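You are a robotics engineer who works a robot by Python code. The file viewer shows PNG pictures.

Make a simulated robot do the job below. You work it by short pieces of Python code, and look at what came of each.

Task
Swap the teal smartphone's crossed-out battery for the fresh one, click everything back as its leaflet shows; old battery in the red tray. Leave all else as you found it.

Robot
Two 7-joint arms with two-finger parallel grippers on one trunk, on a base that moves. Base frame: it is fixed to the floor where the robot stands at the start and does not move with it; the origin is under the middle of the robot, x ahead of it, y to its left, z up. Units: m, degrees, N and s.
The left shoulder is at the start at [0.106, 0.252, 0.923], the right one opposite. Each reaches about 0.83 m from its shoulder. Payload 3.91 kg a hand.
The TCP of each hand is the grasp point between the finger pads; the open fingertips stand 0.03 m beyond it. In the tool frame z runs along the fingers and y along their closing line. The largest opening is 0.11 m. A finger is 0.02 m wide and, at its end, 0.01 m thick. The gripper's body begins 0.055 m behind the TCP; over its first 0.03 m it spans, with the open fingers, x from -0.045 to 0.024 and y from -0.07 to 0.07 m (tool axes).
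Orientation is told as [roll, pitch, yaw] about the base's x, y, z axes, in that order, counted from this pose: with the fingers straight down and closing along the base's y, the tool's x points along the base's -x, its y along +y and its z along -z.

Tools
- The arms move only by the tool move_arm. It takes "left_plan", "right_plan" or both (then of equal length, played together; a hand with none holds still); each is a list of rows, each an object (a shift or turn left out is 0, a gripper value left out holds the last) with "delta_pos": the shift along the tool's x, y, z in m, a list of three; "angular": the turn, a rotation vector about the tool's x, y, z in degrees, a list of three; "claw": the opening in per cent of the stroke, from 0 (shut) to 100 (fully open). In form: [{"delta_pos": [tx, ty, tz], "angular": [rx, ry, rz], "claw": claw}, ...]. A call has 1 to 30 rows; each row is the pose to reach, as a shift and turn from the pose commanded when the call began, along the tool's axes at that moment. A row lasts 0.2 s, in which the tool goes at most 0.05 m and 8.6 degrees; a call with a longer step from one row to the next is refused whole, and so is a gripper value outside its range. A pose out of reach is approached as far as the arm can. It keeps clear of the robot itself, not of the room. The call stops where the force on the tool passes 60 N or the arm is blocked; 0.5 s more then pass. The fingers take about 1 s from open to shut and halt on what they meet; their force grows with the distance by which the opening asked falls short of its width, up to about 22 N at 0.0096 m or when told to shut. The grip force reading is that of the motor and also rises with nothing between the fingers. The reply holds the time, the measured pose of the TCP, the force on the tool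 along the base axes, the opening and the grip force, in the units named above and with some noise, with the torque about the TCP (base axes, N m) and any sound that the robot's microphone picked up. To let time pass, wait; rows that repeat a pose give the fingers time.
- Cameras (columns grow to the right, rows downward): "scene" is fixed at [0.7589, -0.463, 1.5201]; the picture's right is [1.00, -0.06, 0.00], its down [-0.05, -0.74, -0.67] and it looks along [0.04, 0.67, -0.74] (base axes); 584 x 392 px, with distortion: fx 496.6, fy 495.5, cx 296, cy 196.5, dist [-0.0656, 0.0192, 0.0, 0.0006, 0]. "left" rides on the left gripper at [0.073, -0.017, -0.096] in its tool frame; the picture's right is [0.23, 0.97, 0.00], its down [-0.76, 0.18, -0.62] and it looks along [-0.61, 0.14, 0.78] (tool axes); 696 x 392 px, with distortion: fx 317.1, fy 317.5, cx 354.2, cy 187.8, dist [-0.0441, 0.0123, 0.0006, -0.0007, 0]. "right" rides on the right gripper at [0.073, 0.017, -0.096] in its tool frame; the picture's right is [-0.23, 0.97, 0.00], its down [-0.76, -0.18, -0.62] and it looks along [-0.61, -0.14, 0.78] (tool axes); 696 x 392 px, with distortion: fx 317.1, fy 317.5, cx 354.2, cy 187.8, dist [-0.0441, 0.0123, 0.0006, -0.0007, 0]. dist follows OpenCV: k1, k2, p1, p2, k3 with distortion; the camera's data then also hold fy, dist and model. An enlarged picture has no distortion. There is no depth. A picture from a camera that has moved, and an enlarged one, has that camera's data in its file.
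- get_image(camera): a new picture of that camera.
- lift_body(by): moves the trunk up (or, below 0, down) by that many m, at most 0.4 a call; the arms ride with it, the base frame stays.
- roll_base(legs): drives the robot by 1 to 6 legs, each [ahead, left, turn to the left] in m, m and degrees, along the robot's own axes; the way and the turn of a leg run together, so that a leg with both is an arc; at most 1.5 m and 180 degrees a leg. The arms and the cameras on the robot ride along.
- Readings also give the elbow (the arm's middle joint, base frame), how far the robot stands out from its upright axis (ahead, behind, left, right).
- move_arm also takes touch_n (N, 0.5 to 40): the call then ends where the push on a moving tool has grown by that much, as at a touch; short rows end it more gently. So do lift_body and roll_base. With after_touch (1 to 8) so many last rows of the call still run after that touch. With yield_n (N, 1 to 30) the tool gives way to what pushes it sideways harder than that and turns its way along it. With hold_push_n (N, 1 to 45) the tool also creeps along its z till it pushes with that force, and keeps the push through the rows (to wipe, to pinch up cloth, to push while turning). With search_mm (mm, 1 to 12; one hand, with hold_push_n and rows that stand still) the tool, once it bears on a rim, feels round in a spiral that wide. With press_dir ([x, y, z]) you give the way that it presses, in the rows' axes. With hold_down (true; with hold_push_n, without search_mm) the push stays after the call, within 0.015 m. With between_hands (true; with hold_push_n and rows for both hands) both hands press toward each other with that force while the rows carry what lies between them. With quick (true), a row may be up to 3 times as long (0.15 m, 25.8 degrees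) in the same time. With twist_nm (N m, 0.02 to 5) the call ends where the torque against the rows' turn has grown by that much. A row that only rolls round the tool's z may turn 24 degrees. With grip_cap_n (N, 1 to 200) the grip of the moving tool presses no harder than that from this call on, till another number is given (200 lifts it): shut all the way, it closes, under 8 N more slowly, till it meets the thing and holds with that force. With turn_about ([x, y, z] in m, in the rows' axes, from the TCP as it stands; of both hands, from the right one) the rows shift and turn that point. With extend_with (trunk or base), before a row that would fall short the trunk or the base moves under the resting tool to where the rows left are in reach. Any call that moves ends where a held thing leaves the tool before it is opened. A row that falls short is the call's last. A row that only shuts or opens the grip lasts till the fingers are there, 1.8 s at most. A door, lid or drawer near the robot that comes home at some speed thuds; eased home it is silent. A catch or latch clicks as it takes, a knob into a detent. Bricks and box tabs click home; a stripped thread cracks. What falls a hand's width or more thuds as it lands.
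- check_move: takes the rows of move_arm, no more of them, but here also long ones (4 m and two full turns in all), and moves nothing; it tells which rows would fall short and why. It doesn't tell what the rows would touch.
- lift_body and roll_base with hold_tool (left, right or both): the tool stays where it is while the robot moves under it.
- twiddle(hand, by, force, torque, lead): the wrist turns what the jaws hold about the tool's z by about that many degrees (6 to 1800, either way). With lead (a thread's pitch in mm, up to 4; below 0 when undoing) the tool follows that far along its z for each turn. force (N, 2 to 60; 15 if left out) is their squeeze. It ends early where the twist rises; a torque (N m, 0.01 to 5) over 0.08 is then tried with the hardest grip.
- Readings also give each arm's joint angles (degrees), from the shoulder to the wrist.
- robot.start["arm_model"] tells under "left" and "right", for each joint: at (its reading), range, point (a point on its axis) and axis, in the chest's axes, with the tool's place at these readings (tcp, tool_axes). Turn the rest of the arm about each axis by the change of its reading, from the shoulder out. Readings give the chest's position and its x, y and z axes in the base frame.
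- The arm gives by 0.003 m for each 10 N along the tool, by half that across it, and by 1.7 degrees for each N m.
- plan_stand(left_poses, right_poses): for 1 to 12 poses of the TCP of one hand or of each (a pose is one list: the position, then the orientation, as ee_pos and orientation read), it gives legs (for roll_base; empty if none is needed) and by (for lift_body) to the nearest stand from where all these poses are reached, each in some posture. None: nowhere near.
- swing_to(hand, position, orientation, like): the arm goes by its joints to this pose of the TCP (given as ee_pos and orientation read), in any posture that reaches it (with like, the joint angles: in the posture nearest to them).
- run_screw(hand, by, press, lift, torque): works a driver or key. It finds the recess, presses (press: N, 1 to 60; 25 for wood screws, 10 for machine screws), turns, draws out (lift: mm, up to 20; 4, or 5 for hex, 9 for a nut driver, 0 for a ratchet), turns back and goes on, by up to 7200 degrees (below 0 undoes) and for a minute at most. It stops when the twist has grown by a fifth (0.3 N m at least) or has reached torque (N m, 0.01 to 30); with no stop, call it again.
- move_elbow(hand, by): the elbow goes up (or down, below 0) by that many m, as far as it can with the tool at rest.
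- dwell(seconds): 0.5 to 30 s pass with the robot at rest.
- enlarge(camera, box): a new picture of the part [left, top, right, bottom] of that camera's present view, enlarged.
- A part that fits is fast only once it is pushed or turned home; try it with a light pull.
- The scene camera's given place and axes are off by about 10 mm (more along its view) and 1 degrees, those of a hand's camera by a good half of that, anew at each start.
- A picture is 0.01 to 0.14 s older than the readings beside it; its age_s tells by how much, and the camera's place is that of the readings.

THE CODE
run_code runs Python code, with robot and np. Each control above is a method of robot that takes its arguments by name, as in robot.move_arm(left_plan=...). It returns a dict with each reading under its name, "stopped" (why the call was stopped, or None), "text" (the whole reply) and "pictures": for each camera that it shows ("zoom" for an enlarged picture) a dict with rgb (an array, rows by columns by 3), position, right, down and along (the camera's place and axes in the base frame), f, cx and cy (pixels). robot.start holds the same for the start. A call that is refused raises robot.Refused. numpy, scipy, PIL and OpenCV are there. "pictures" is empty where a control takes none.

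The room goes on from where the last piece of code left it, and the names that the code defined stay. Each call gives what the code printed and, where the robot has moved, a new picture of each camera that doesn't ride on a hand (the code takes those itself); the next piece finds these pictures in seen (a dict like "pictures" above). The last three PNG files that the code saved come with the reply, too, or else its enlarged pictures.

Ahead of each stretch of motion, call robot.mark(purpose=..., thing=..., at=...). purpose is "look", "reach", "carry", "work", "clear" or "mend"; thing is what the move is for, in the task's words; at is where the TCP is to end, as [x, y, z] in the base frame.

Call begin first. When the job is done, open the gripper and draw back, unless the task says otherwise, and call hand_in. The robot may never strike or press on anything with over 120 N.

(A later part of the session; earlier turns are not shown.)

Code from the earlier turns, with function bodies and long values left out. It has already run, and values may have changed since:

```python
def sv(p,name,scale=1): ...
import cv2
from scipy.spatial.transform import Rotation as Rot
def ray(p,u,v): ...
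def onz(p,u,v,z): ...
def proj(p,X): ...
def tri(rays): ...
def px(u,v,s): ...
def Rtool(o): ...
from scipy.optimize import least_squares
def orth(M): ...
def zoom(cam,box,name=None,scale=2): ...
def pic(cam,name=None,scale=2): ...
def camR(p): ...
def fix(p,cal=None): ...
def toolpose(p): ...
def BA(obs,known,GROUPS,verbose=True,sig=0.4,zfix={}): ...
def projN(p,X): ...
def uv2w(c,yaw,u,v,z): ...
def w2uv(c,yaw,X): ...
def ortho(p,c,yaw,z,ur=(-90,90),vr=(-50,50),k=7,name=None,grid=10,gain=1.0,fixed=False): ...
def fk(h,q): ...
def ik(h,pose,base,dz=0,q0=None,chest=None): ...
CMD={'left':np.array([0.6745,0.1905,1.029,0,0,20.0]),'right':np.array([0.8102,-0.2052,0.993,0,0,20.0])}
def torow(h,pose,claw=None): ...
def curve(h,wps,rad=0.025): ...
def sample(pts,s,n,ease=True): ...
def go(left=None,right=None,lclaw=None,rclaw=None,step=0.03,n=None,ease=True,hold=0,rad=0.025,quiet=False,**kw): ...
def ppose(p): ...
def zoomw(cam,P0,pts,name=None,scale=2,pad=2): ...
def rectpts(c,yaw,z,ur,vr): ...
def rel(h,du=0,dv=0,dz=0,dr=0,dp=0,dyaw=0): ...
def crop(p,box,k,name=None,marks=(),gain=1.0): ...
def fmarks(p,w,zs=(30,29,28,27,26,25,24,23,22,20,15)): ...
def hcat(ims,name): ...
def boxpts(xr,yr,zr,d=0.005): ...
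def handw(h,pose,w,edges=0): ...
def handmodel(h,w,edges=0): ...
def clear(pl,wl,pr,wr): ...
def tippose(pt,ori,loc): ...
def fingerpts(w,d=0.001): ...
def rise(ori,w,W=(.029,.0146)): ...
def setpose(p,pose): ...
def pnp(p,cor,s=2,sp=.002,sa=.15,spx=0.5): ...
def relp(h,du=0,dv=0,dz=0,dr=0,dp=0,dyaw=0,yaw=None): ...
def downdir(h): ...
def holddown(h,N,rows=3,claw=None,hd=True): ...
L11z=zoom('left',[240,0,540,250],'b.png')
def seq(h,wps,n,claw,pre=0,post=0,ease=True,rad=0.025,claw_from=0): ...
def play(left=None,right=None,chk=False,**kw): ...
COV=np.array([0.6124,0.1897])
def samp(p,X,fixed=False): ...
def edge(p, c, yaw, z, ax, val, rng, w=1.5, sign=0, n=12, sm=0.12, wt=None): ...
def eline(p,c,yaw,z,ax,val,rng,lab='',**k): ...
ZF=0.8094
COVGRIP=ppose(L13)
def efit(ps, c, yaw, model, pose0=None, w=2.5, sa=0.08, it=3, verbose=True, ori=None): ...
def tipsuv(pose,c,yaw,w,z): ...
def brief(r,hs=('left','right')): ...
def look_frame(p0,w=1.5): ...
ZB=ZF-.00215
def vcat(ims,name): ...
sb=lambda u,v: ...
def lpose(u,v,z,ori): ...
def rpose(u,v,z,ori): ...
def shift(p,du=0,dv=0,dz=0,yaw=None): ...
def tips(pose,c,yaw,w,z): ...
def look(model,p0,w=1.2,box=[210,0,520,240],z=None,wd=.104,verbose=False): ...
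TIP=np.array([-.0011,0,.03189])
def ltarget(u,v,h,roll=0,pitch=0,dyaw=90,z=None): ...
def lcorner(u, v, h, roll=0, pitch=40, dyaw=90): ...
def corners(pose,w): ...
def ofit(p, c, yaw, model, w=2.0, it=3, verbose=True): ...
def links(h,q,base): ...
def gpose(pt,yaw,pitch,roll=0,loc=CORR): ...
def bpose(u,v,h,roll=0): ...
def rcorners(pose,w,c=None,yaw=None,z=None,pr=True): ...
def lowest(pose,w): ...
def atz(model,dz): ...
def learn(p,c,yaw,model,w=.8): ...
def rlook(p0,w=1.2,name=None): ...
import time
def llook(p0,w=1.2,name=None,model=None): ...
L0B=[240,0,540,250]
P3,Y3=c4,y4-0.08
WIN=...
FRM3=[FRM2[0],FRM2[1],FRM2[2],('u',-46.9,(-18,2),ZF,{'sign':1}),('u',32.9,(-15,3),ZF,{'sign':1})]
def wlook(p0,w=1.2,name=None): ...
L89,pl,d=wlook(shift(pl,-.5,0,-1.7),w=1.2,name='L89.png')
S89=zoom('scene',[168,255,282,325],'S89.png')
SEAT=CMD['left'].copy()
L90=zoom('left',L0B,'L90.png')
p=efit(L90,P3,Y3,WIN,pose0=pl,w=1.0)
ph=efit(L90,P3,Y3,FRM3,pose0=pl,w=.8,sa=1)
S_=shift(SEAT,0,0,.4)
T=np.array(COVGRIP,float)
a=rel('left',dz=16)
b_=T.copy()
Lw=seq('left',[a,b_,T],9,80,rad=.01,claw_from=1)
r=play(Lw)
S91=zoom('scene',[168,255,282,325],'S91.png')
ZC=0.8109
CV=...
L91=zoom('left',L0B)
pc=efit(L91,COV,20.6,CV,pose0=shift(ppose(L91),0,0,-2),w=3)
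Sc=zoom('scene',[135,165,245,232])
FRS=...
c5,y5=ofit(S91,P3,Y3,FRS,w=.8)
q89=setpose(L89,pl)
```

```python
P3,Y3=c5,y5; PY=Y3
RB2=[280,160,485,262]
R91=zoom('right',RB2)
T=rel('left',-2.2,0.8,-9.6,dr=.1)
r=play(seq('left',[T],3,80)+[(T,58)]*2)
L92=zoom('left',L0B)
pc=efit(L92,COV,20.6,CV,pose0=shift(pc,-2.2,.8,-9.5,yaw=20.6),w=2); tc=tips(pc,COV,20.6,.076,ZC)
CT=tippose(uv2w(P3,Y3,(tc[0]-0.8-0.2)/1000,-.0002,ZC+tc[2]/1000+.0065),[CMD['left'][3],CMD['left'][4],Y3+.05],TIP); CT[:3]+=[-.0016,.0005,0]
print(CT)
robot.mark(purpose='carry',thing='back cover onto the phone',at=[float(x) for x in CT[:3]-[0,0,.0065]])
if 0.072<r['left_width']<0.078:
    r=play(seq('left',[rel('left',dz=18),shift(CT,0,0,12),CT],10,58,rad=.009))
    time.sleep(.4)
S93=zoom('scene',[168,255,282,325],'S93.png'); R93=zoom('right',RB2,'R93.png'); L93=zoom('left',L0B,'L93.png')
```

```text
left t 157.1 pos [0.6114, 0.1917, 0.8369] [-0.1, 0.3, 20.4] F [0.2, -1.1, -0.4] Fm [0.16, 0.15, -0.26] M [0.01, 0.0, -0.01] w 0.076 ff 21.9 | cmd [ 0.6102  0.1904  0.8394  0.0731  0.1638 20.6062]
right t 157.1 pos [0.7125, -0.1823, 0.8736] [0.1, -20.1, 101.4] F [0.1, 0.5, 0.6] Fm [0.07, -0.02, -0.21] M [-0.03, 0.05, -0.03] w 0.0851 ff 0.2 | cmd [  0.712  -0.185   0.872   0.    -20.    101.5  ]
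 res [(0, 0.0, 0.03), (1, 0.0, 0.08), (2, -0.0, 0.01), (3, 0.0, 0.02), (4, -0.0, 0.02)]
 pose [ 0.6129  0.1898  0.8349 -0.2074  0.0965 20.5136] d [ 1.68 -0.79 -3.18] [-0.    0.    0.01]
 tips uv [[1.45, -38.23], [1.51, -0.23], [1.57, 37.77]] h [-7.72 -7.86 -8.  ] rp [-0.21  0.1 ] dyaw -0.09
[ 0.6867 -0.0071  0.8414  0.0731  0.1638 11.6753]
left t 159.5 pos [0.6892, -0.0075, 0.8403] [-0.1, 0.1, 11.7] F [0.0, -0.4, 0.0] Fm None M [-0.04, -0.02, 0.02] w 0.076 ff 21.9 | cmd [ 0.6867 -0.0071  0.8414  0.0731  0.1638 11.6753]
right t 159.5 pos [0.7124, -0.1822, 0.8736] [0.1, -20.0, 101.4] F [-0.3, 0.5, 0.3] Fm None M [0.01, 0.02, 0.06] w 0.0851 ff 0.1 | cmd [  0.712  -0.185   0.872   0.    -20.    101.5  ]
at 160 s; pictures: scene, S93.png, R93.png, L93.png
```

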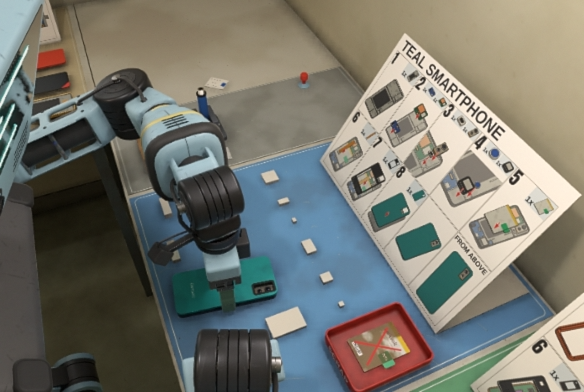

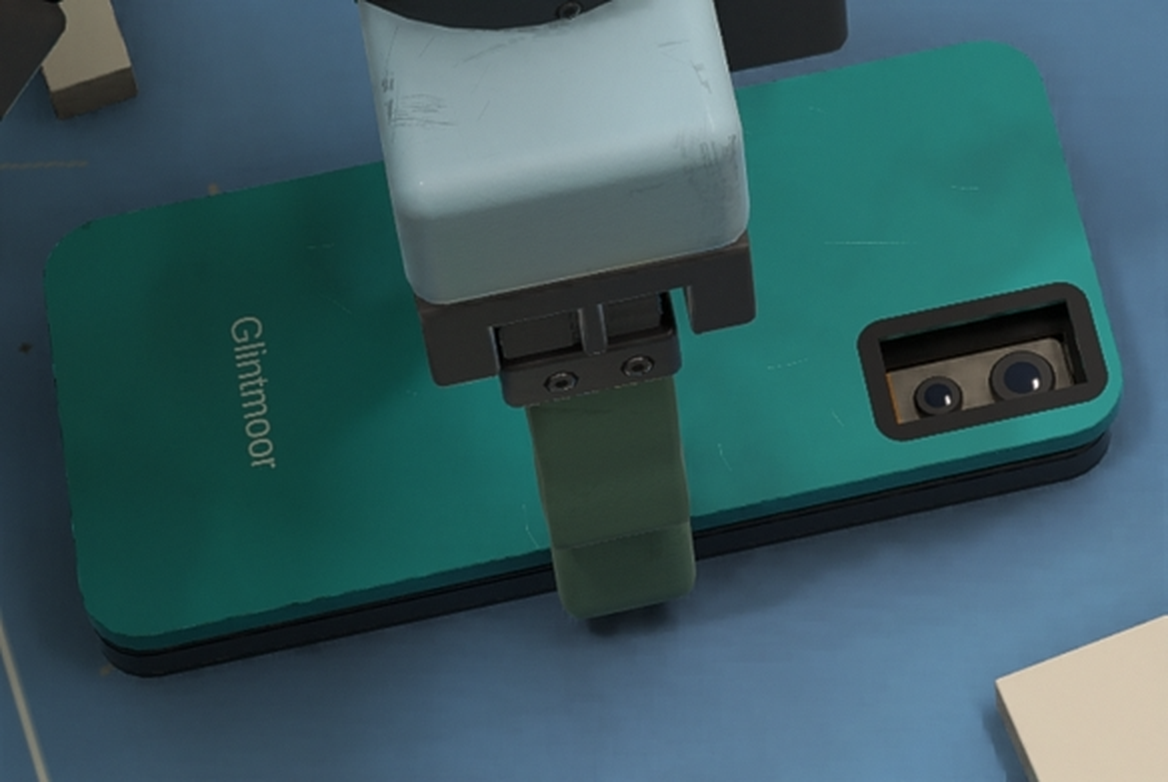

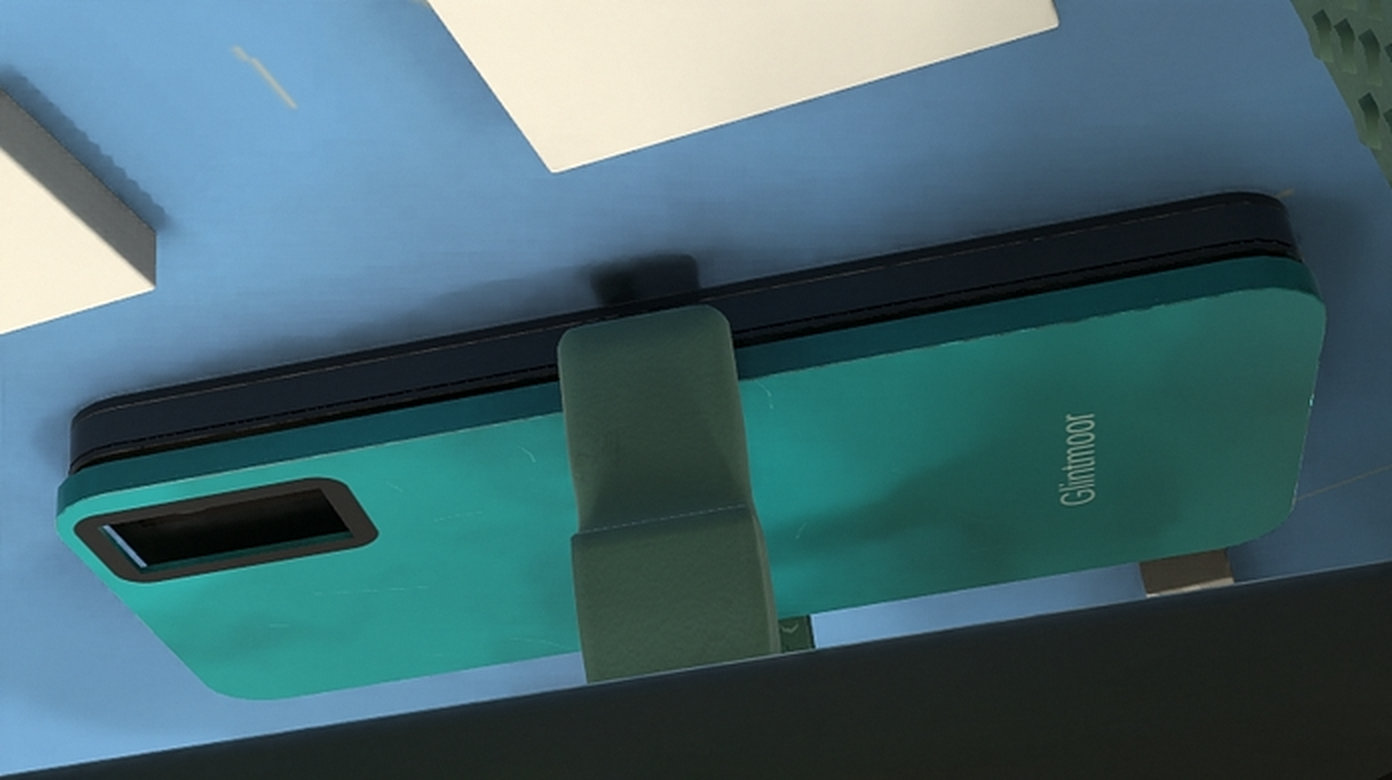

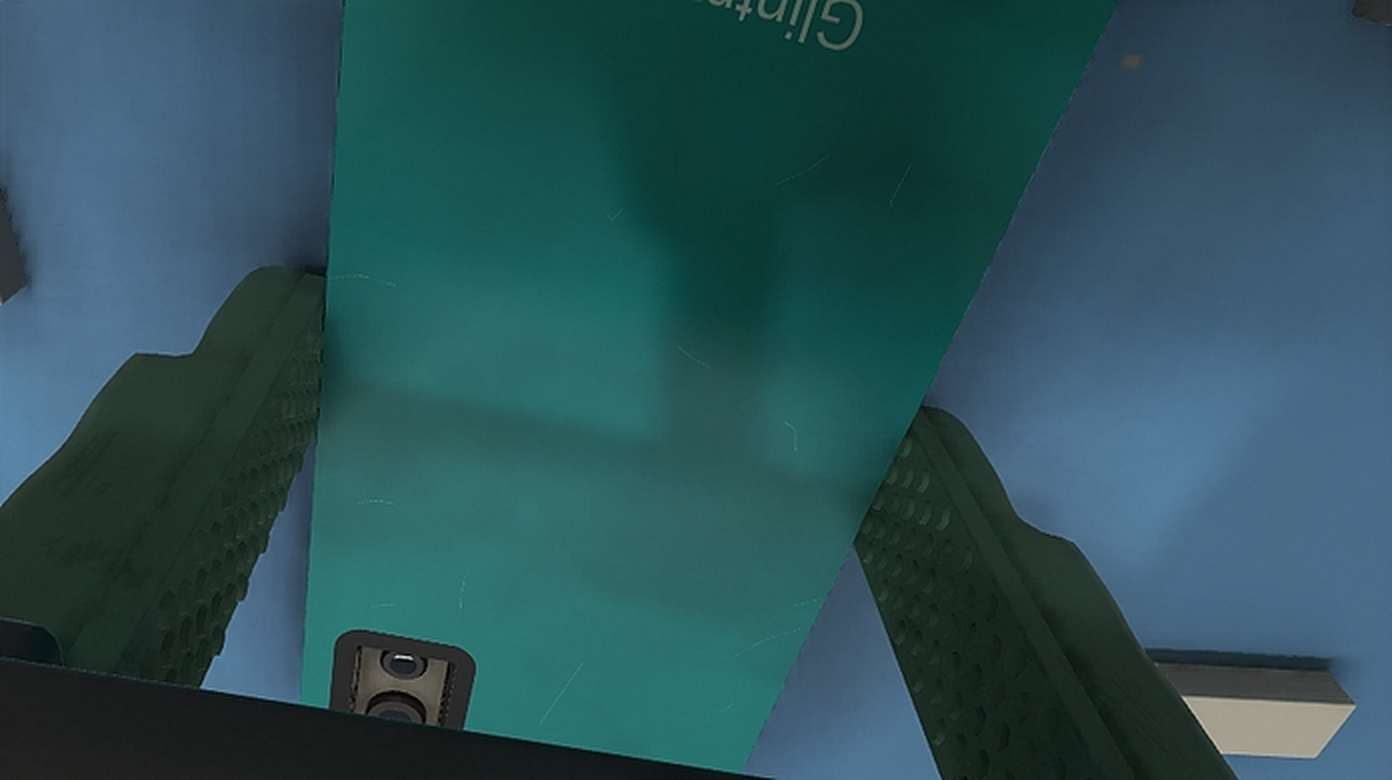

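```python
FRS=learn(S91,P3,Y3,[('v',36.4,(-68,68),ZF,{'sign':1}),('u',80.7,(-22,22),ZF,{'sign':1}),('u',-81.1,(-22,22),ZF,{'sign':-1}),('v',-31,(3,28),ZF,{'sign':1}),('u',-47.1,(-18,3),ZF,{'sign':1}),('u',25.0,(-18,3),ZB,{})],w=.8)
prr=efit(R91,P3,Y3,FRS[:3]+FRS[4:],w=5,verbose=False,sa=.3); prr=efit(R91,P3,Y3,FRS,pose0=prr,w=2.5,sa=.3)
q91=setpose(R91,prr)
def regright(z):
    g=lambda p:cv2.cvtColor(p['rgb'],cv2.COLOR_RGB2GRAY).astype(np.float32)
    M=np.zeros(z['rgb'].shape[:2],np.uint8); M[2:92,205:540]=255; M[40:170,2:85]=255
    W=np.eye(2,3,dtype=np.float32); _,W=cv2.findTransformECC(g(R91),g(z),W,cv2.MOTION_TRANSLATION,(3,60,1e-6),M,3)
    q=dict(q91); q['rgb']=z['rgb']; q['cx']=q91['cx']+W[0,2]; q['cy']=q91['cy']+W[1,2]; print(' right shift px',W[:,2].round(2)); return q
TE=[-1,2,-1]
CVM=[('v',38.1,(-68,-35),{'sign':-1,'wt':TE}),('v',38.1,(42,68),{'sign':-1,'wt':TE}),('v',-38.1,(-68,-20),{'sign':1}),('v',-38.1,(20,68),{'sign':1}),('u',82.3,(-8,24),{'sign':-1,'wt':TE}),('u',-82.3,(-24,24),{'sign':1,'wt':TE})]
def cfit(ps,x0,w=1.5):
    # x: du,dv,dz (mm), roll,pitch,yaw (deg) of the cover's top against its seat
    x=np.array(x0,float); R0=Rot.from_euler('z',Y3,degrees=True).as_matrix(); O0=np.r_[P3,ZC]
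    def loc(p,x):
        f=fix(p); R=R0@Rot.from_euler('xyz',x[3:],degrees=True).as_matrix(); return R,O0+R0@x[:3]/1000
    for k in range(3):
        D=[]
        for i,p in enumerate(ps):
            f=fix(p); R,O=loc(p,x)
            for j,(ax,val,rng,op) in enumerate(CVM):
                mid=np.array([np.mean(rng),val,0] if ax=='v' else [val,np.mean(rng),0])/1000; z=(O+R@mid)[2]
                o=edge(p,O[:2],Y3+x[5],z,ax,val,rng,w=(w,1,.7)[k]*(1.8 if i and ax=='v' else 1),**op)
                if len(o): D.append((i,j,f['position'],uv2w(O[:2],Y3+x[5],o[:,0]/1000,o[:,1]/1000,z)-f['position']))
        def res(x):
            R,O=loc(ps[0],x); out=[]
            for i,j,c,d in D:
                cc=(c-O)@R; dd=d@R; X=cc+dd*(-cc[2]/dd[:,2])[:,None]; ax,val=CVM[j][:2]
                out.append((X[:,1 if ax=='v' else 0]*1000-val)*(.5 if i and ax=='v' else 1))
            return out
        x=least_squares(lambda x:np.concatenate(res(x)),x,loss='soft_l1',f_scale=.1).x
    print(' res',[(i,j,round(float(np.median(e)),2)) for (i,j,_,_),e in zip(D,res(x))]); print(' cover',x.round(2)); return x
R93=zoom('right',RB2); S93=zoom('scene',[168,255,282,325])
q93=regright(R93)
xc=cfit([S93,q93],[0,0,6,0,0,0],w=2)
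vcat([ortho(S93,P3,Y3,ZC+xc[2]/1000,(-90,90),(-45,45),6,None,10,1.3),ortho(q93,P3,Y3,ZC+xc[2]/1000,(-90,90),(-45,45),6,None,10,1.3),ortho(q91,P3,Y3,ZF,(-90,90),(-45,45),6,None,10,1.6)],'o.png')
```

```text
36.4 v=36.40 at 0  ang -0.06 sd 0.008 n11
80.7 u=80.65 at 0  ang -0.01 sd 0.013 n12
-81.1 u=-81.06 at 0  ang -0.03 sd 0.027 n12
-31 v=-31.01 at 16  ang -0.05 sd 0.010 n12
-47.1 u=-47.11 at -8  ang -0.08 sd 0.008 n12
25.0 u=25.03 at -8  ang -0.10 sd 0.004 n12
 res [(0, 0.02, 0.02), (1, -0.02, 0.02), (2, 0.02, 0.03), (3, -0.02, 0.03), (4, -0.02, 0.03), (5, 0.02, 0.0)]
 pose [  0.7135  -0.1844   0.8755  -0.0215 -19.7876 101.3542] d [ 1.37 -0.32  0.99] [-0.14  0.42  0.19]
 right shift px [-0.79 -0.81]
 res [(0, 0, -0.03), (0, 1, -0.05), (0, 2, 0.08), (0, 3, 0.1), (0, 4, 0.06), (0, 5, 0.03), (1, 0, -0.02), (1, 1, 0.03), (1, 2, -0.07), (1, 3, -0.06), (1, 4, 0.03), (1, 5, -0.42)]
 cover [0.54 0.85 5.33 1.43 0.07 0.26]
at 160 s; pictures: o.png
```

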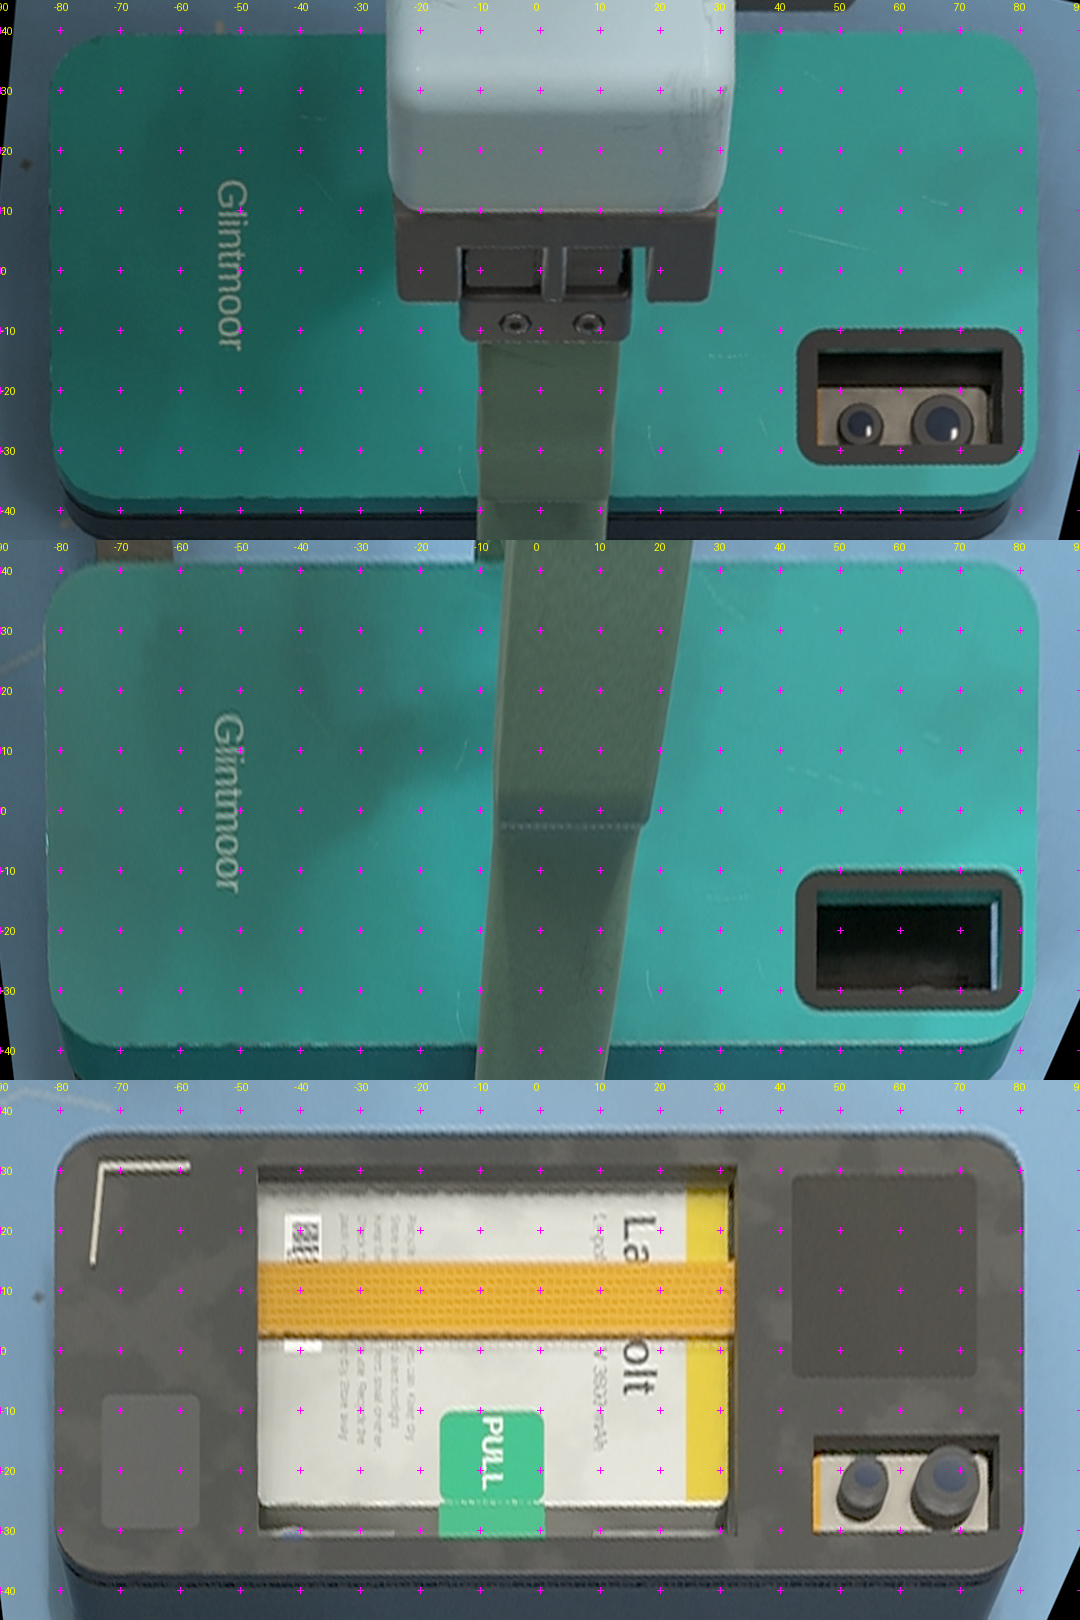

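```python
def clook(x0,w=1.5,names=(None,None)):
    time.sleep(.5)
    S=zoom('scene',[168,255,282,325],names[0]); R=zoom('right',RB2,names[1]); return cfit([S,regright(R)],x0,w),S,R
r=play(seq('left',[relp('left',-0.7,-0.5,-1.4,dr=-1.35,dyaw=-.28)],3,58))
xc,S94,R94=clook([-.2,-.25,3.9,0,0,0],names=('S94.png','R94.png'))
```

```text
left t 160.3 pos [0.6871, -0.0085, 0.84] [-1.1, 0.0, 11.2] F [-0.5, -0.3, 2.1] Fm None M [0.1, 0.0, -0.02] w 0.076 ff 22.1 | cmd [ 0.6861 -0.0078  0.84   -1.2769  0.1638 11.3953]
right t 160.3 pos [0.7123, -0.1823, 0.8737] [0.1, -20.1, 101.4] F [0.6, -0.9, 0.0] Fm None M [-0.01, -0.01, 0.01] w 0.0851 ff 0.0 | cmd [  0.712  -0.185   0.872   0.    -20.    101.5  ]
 right shift px [-0.77 -0.58]
 res [(0, 0, -0.03), (0, 1, -0.05), (0, 2, 0.04), (0, 3, 0.06), (0, 4, -0.02), (0, 5, 0.11), (1, 0, -0.0), (1, 1, 0.04), (1, 2, -0.06), (1, 3, -0.04), (1, 4, -0.0), (1, 5, -0.1)]
 cover [-0.09 -1.13  5.49  0.26 -0.19 -0.25]
at 160 s; pictures: scene, S94.png, R94.png
```

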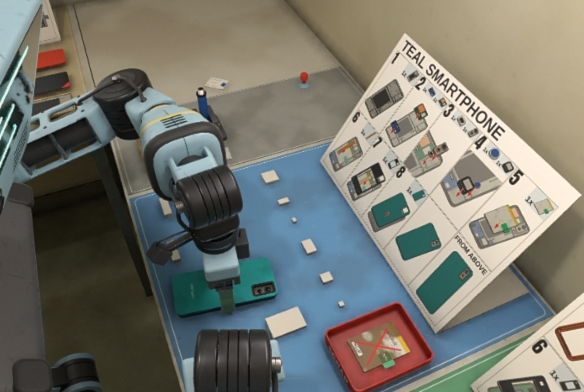

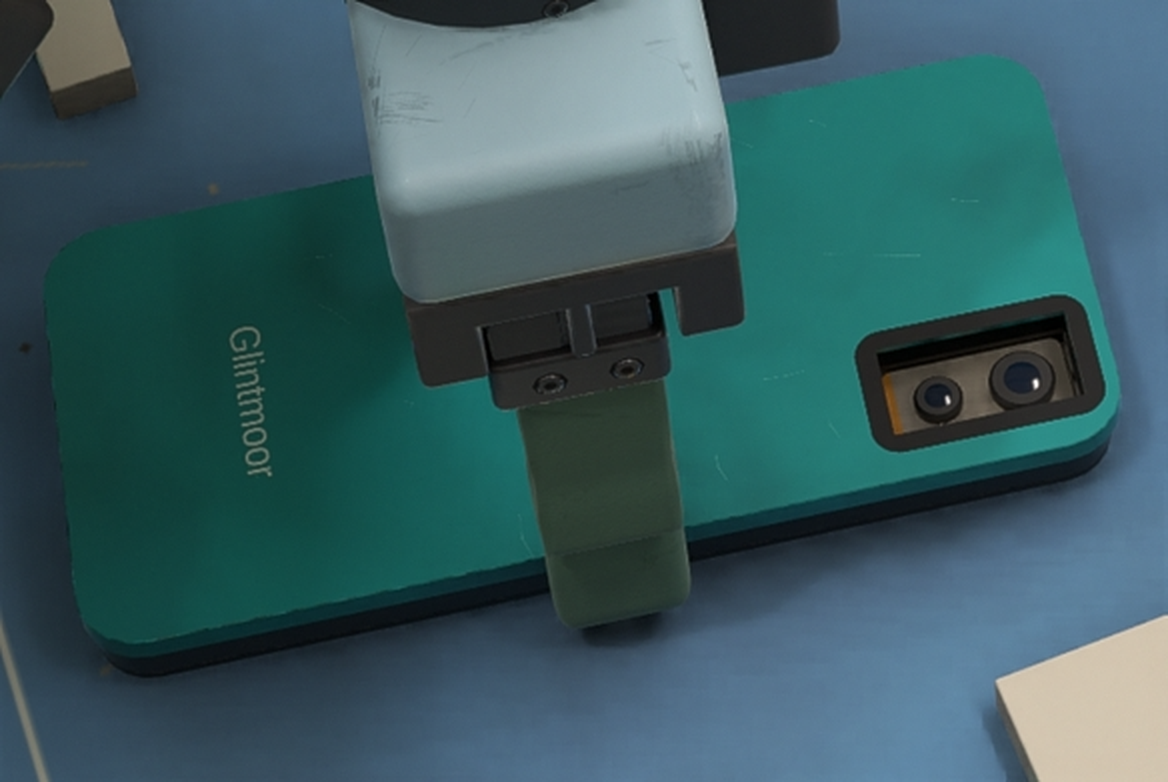

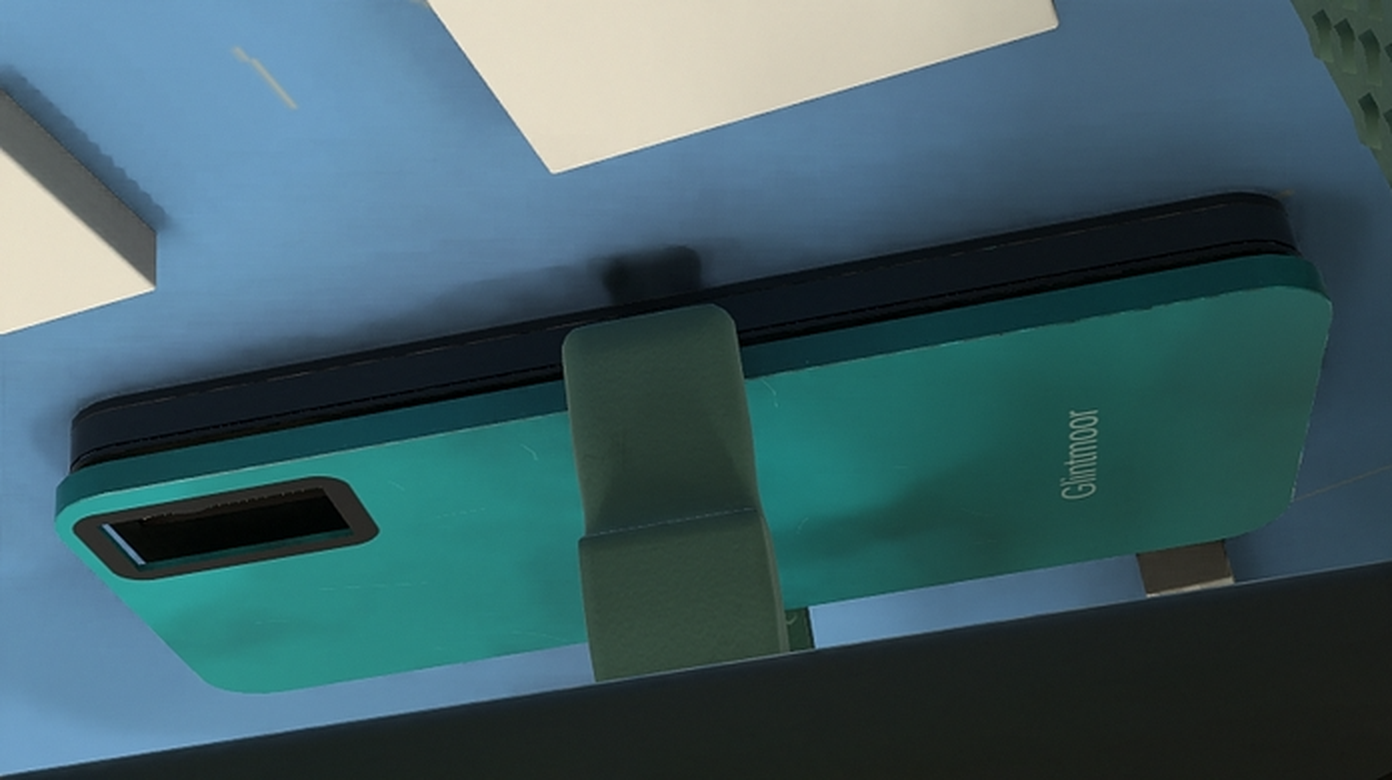

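```python
r=play([(relp('left',0,0.3,1.0,dyaw=.08),58),(relp('left',0,0.75,0.8,dyaw=.15),58)])
xc,S95,R95=clook([-.2,-.25,5,0.2,0,0],names=('S95.png','R95.png'))
```

```text
left t 161.0 pos [0.6867, -0.0083, 0.8407] [-1.4, 0.1, 11.2] F [-0.3, -0.8, -0.1] Fm None M [-0.02, 0.0, 0.01] w 0.076 ff 22.1 | cmd [ 0.686  -0.007   0.8408 -1.2769  0.1638 11.5453]
right t 161.0 pos [0.7125, -0.1823, 0.8736] [0.1, -20.1, 101.4] F [0.0, 0.4, -0.5] Fm None M [0.0, 0.01, 0.02] w 0.0851 ff 0.0 | cmd [  0.712  -0.185   0.872   0.    -20.    101.5  ]
 right shift px [-0.19 -0.09]
 res [(0, 0, -0.03), (0, 1, -0.06), (0, 2, 0.04), (0, 3, 0.07), (0, 4, -0.03), (0, 5, 0.1), (1, 0, 0.01), (1, 1, 0.04), (1, 2, -0.04), (1, 3, -0.03), (1, 4, -0.0), (1, 5, -0.04)]
 cover [ 0.19 -0.34  5.56  0.07  0.04 -0.11]
at 161 s; pictures: scene, S95.png, R95.png
```

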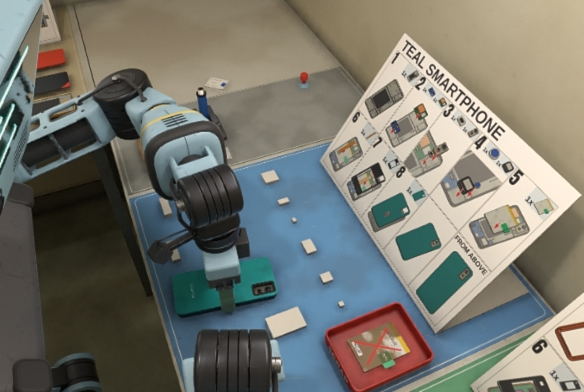

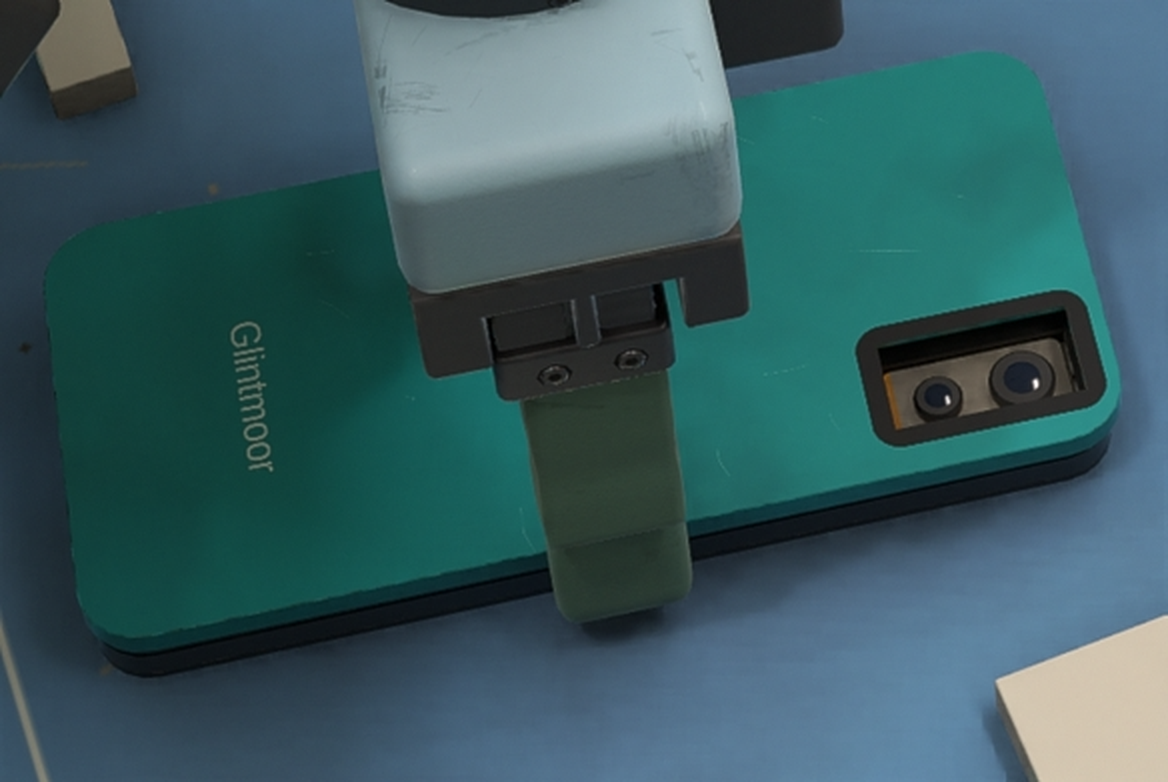

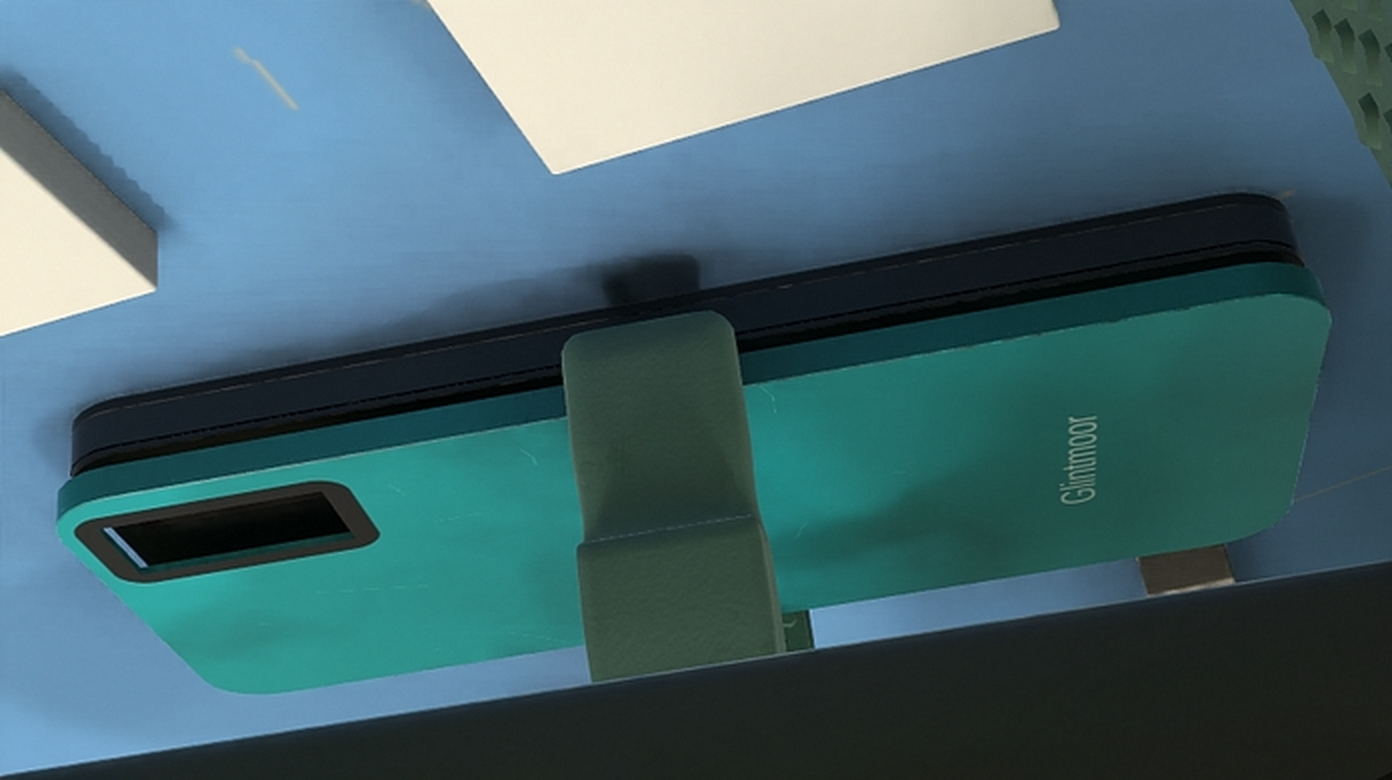

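```python
r=play(seq('left',[relp('left',-0.35,0.15,-2.3,dyaw=.05)],3,58,ease=False))
xc,S96,R96=clook([-.2,-.25,3.3,0,0,0],names=('S96.png','R96.png'))
```

```text
left t 161.9 pos [0.6859, -0.0072, 0.838] [-1.2, 0.1, 11.3] F [0.3, 0.8, 0.4] Fm None M [-0.02, 0.02, 0.01] w 0.076 ff 21.3 | cmd [ 0.6856 -0.007   0.8385 -1.2769  0.1638 11.5953]
right t 161.9 pos [0.7124, -0.1823, 0.8736] [0.1, -20.1, 101.4] F [-0.2, -0.4, 0.4] Fm None M [-0.01, -0.01, 0.01] w 0.0851 ff 0.0 | cmd [  0.712  -0.185   0.872   0.    -20.    101.5  ]
 right shift px [-0.4 -0.4]
 res [(0, 0, -0.01), (0, 1, -0.09), (0, 2, 0.06), (0, 3, 0.04), (0, 4, 0.22), (0, 5, 0.14), (1, 0, -0.03), (1, 1, 0.12), (1, 2, -0.07), (1, 3, 0.0), (1, 4, -0.09), (1, 5, -0.46)]
 cover [-0.52  0.54  2.93  0.15  0.13 -0.03]
at 162 s; pictures: scene, S96.png, R96.png
```

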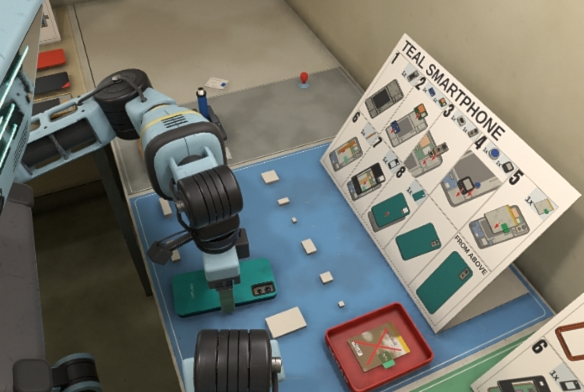

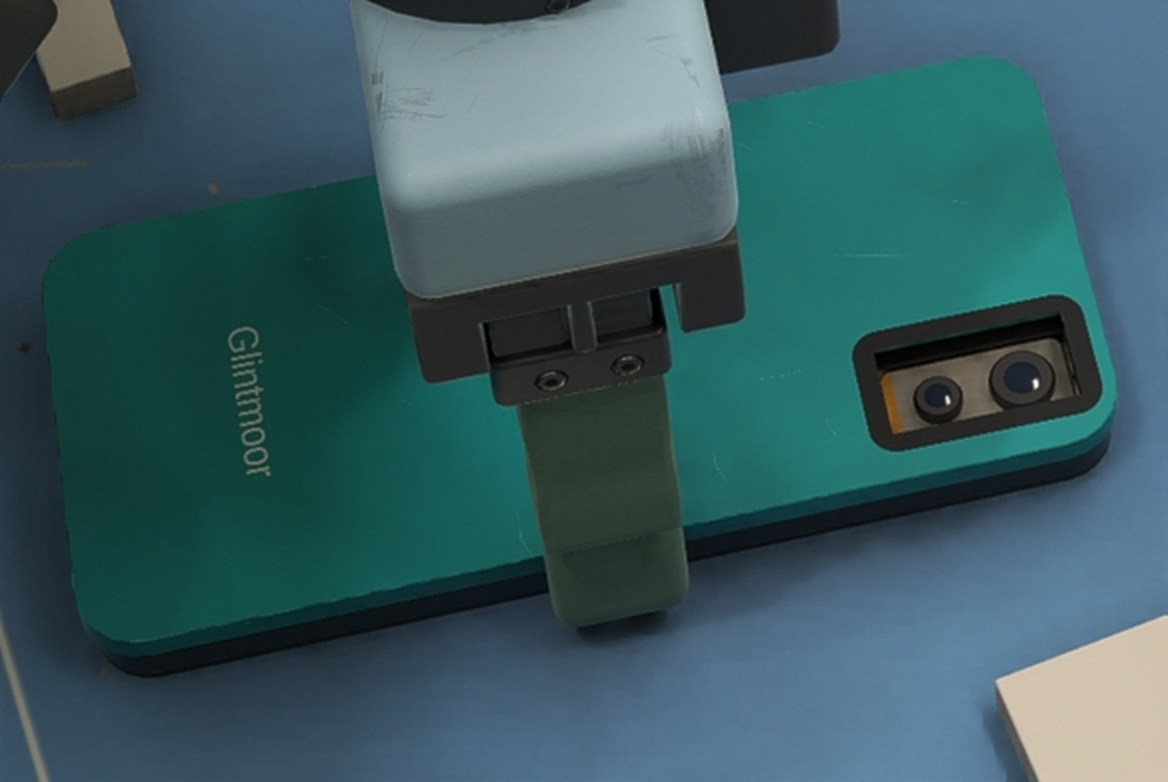

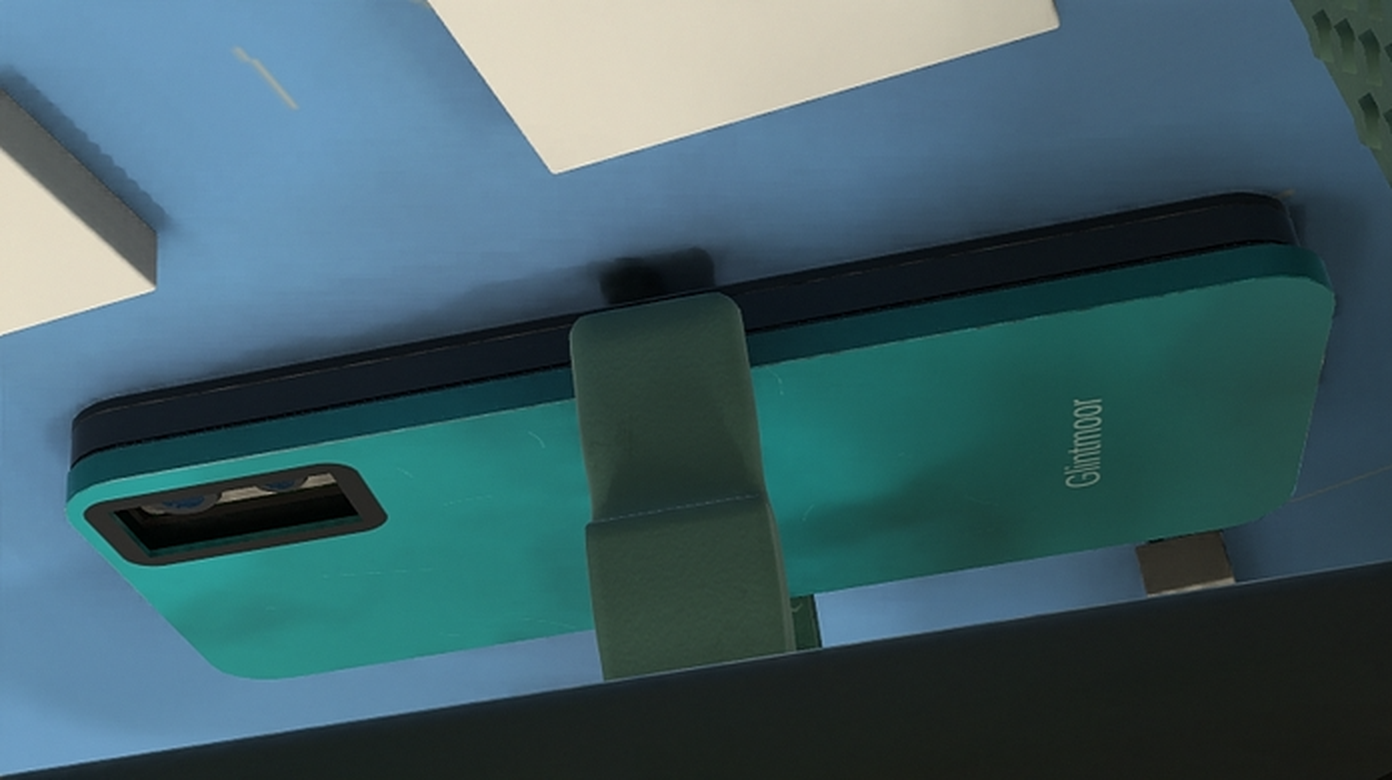

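```python
xc,S96,R96=clook(xc); xc,S96,R96=clook(xc)
crop(R96,(0,80,696,260),2,'c.png',gain=1.8)
```

```text
right shift px [-0.4  -0.41]
 res [(0, 0, -0.01), (0, 1, -0.08), (0, 2, 0.07), (0, 3, 0.04), (0, 4, 0.21), (0, 5, 0.14), (1, 0, -0.04), (1, 1, 0.13), (1, 2, -0.07), (1, 3, 0.0), (1, 4, -0.1), (1, 5, -0.46)]
 cover [-0.51  0.54  2.93  0.15  0.13 -0.03]
 right shift px [-0.39 -0.41]
 res [(0, 0, -0.01), (0, 1, -0.08), (0, 2, 0.06), (0, 3, 0.04), (0, 4, 0.22), (0, 5, 0.14), (1, 0, -0.03), (1, 1, 0.12), (1, 2, -0.07), (1, 3, 0.0), (1, 4, -0.1), (1, 5, -0.46)]
 cover [-0.52  0.54  2.93  0.15  0.12 -0.03]
at 162 s; pictures: c.png
```

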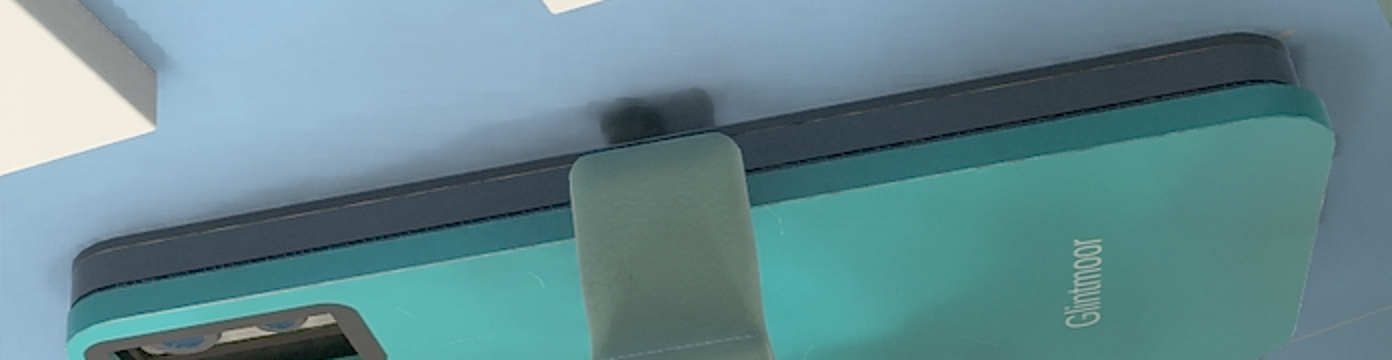

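```python
robot.mark(purpose='work',thing='back cover (click it on)',at=[float(x) for x in relp('left',0.2,-.5,-3)[:3]])
r=play([(relp('left',0.2,-0.5,-0.2),58),(relp('left',0.2,-0.5,-1.4),58)])
xc,S97,R97=clook([-.3,0,1.6,0,0,0],names=('S97.png','R97.png'))
```

```text
left t 162.6 pos [0.6865, -0.0085, 0.8369] [-1.2, 0.1, 11.4] F [-0.7, -0.4, -0.3] Fm None M [-0.04, -0.01, -0.01] w 0.076 ff 21.9 | cmd [ 0.6859 -0.0074  0.8371 -1.2769  0.1638 11.5953]
right t 162.6 pos [0.7125, -0.1823, 0.8736] [0.1, -20.1, 101.4] F [-0.2, -0.1, 0.3] Fm None M [0.03, 0.02, -0.03] w 0.0851 ff 0.0 | cmd [  0.712  -0.185   0.872   0.    -20.    101.5  ]
 right shift px [-0.19 -0.27]
 res [(0, 0, -0.04), (0, 1, -0.06), (0, 2, 0.1), (0, 3, 0.11), (0, 4, 0.02), (0, 5, 0.07), (1, 0, -0.0), (1, 1, 0.03), (1, 2, -0.09), (1, 3, -0.06), (1, 4, 0.04), (1, 5, -0.3)]
 cover [-0.27 -0.36  2.    0.14 -0.02 -0.14]
at 163 s; pictures: scene, S97.png, R97.png
```

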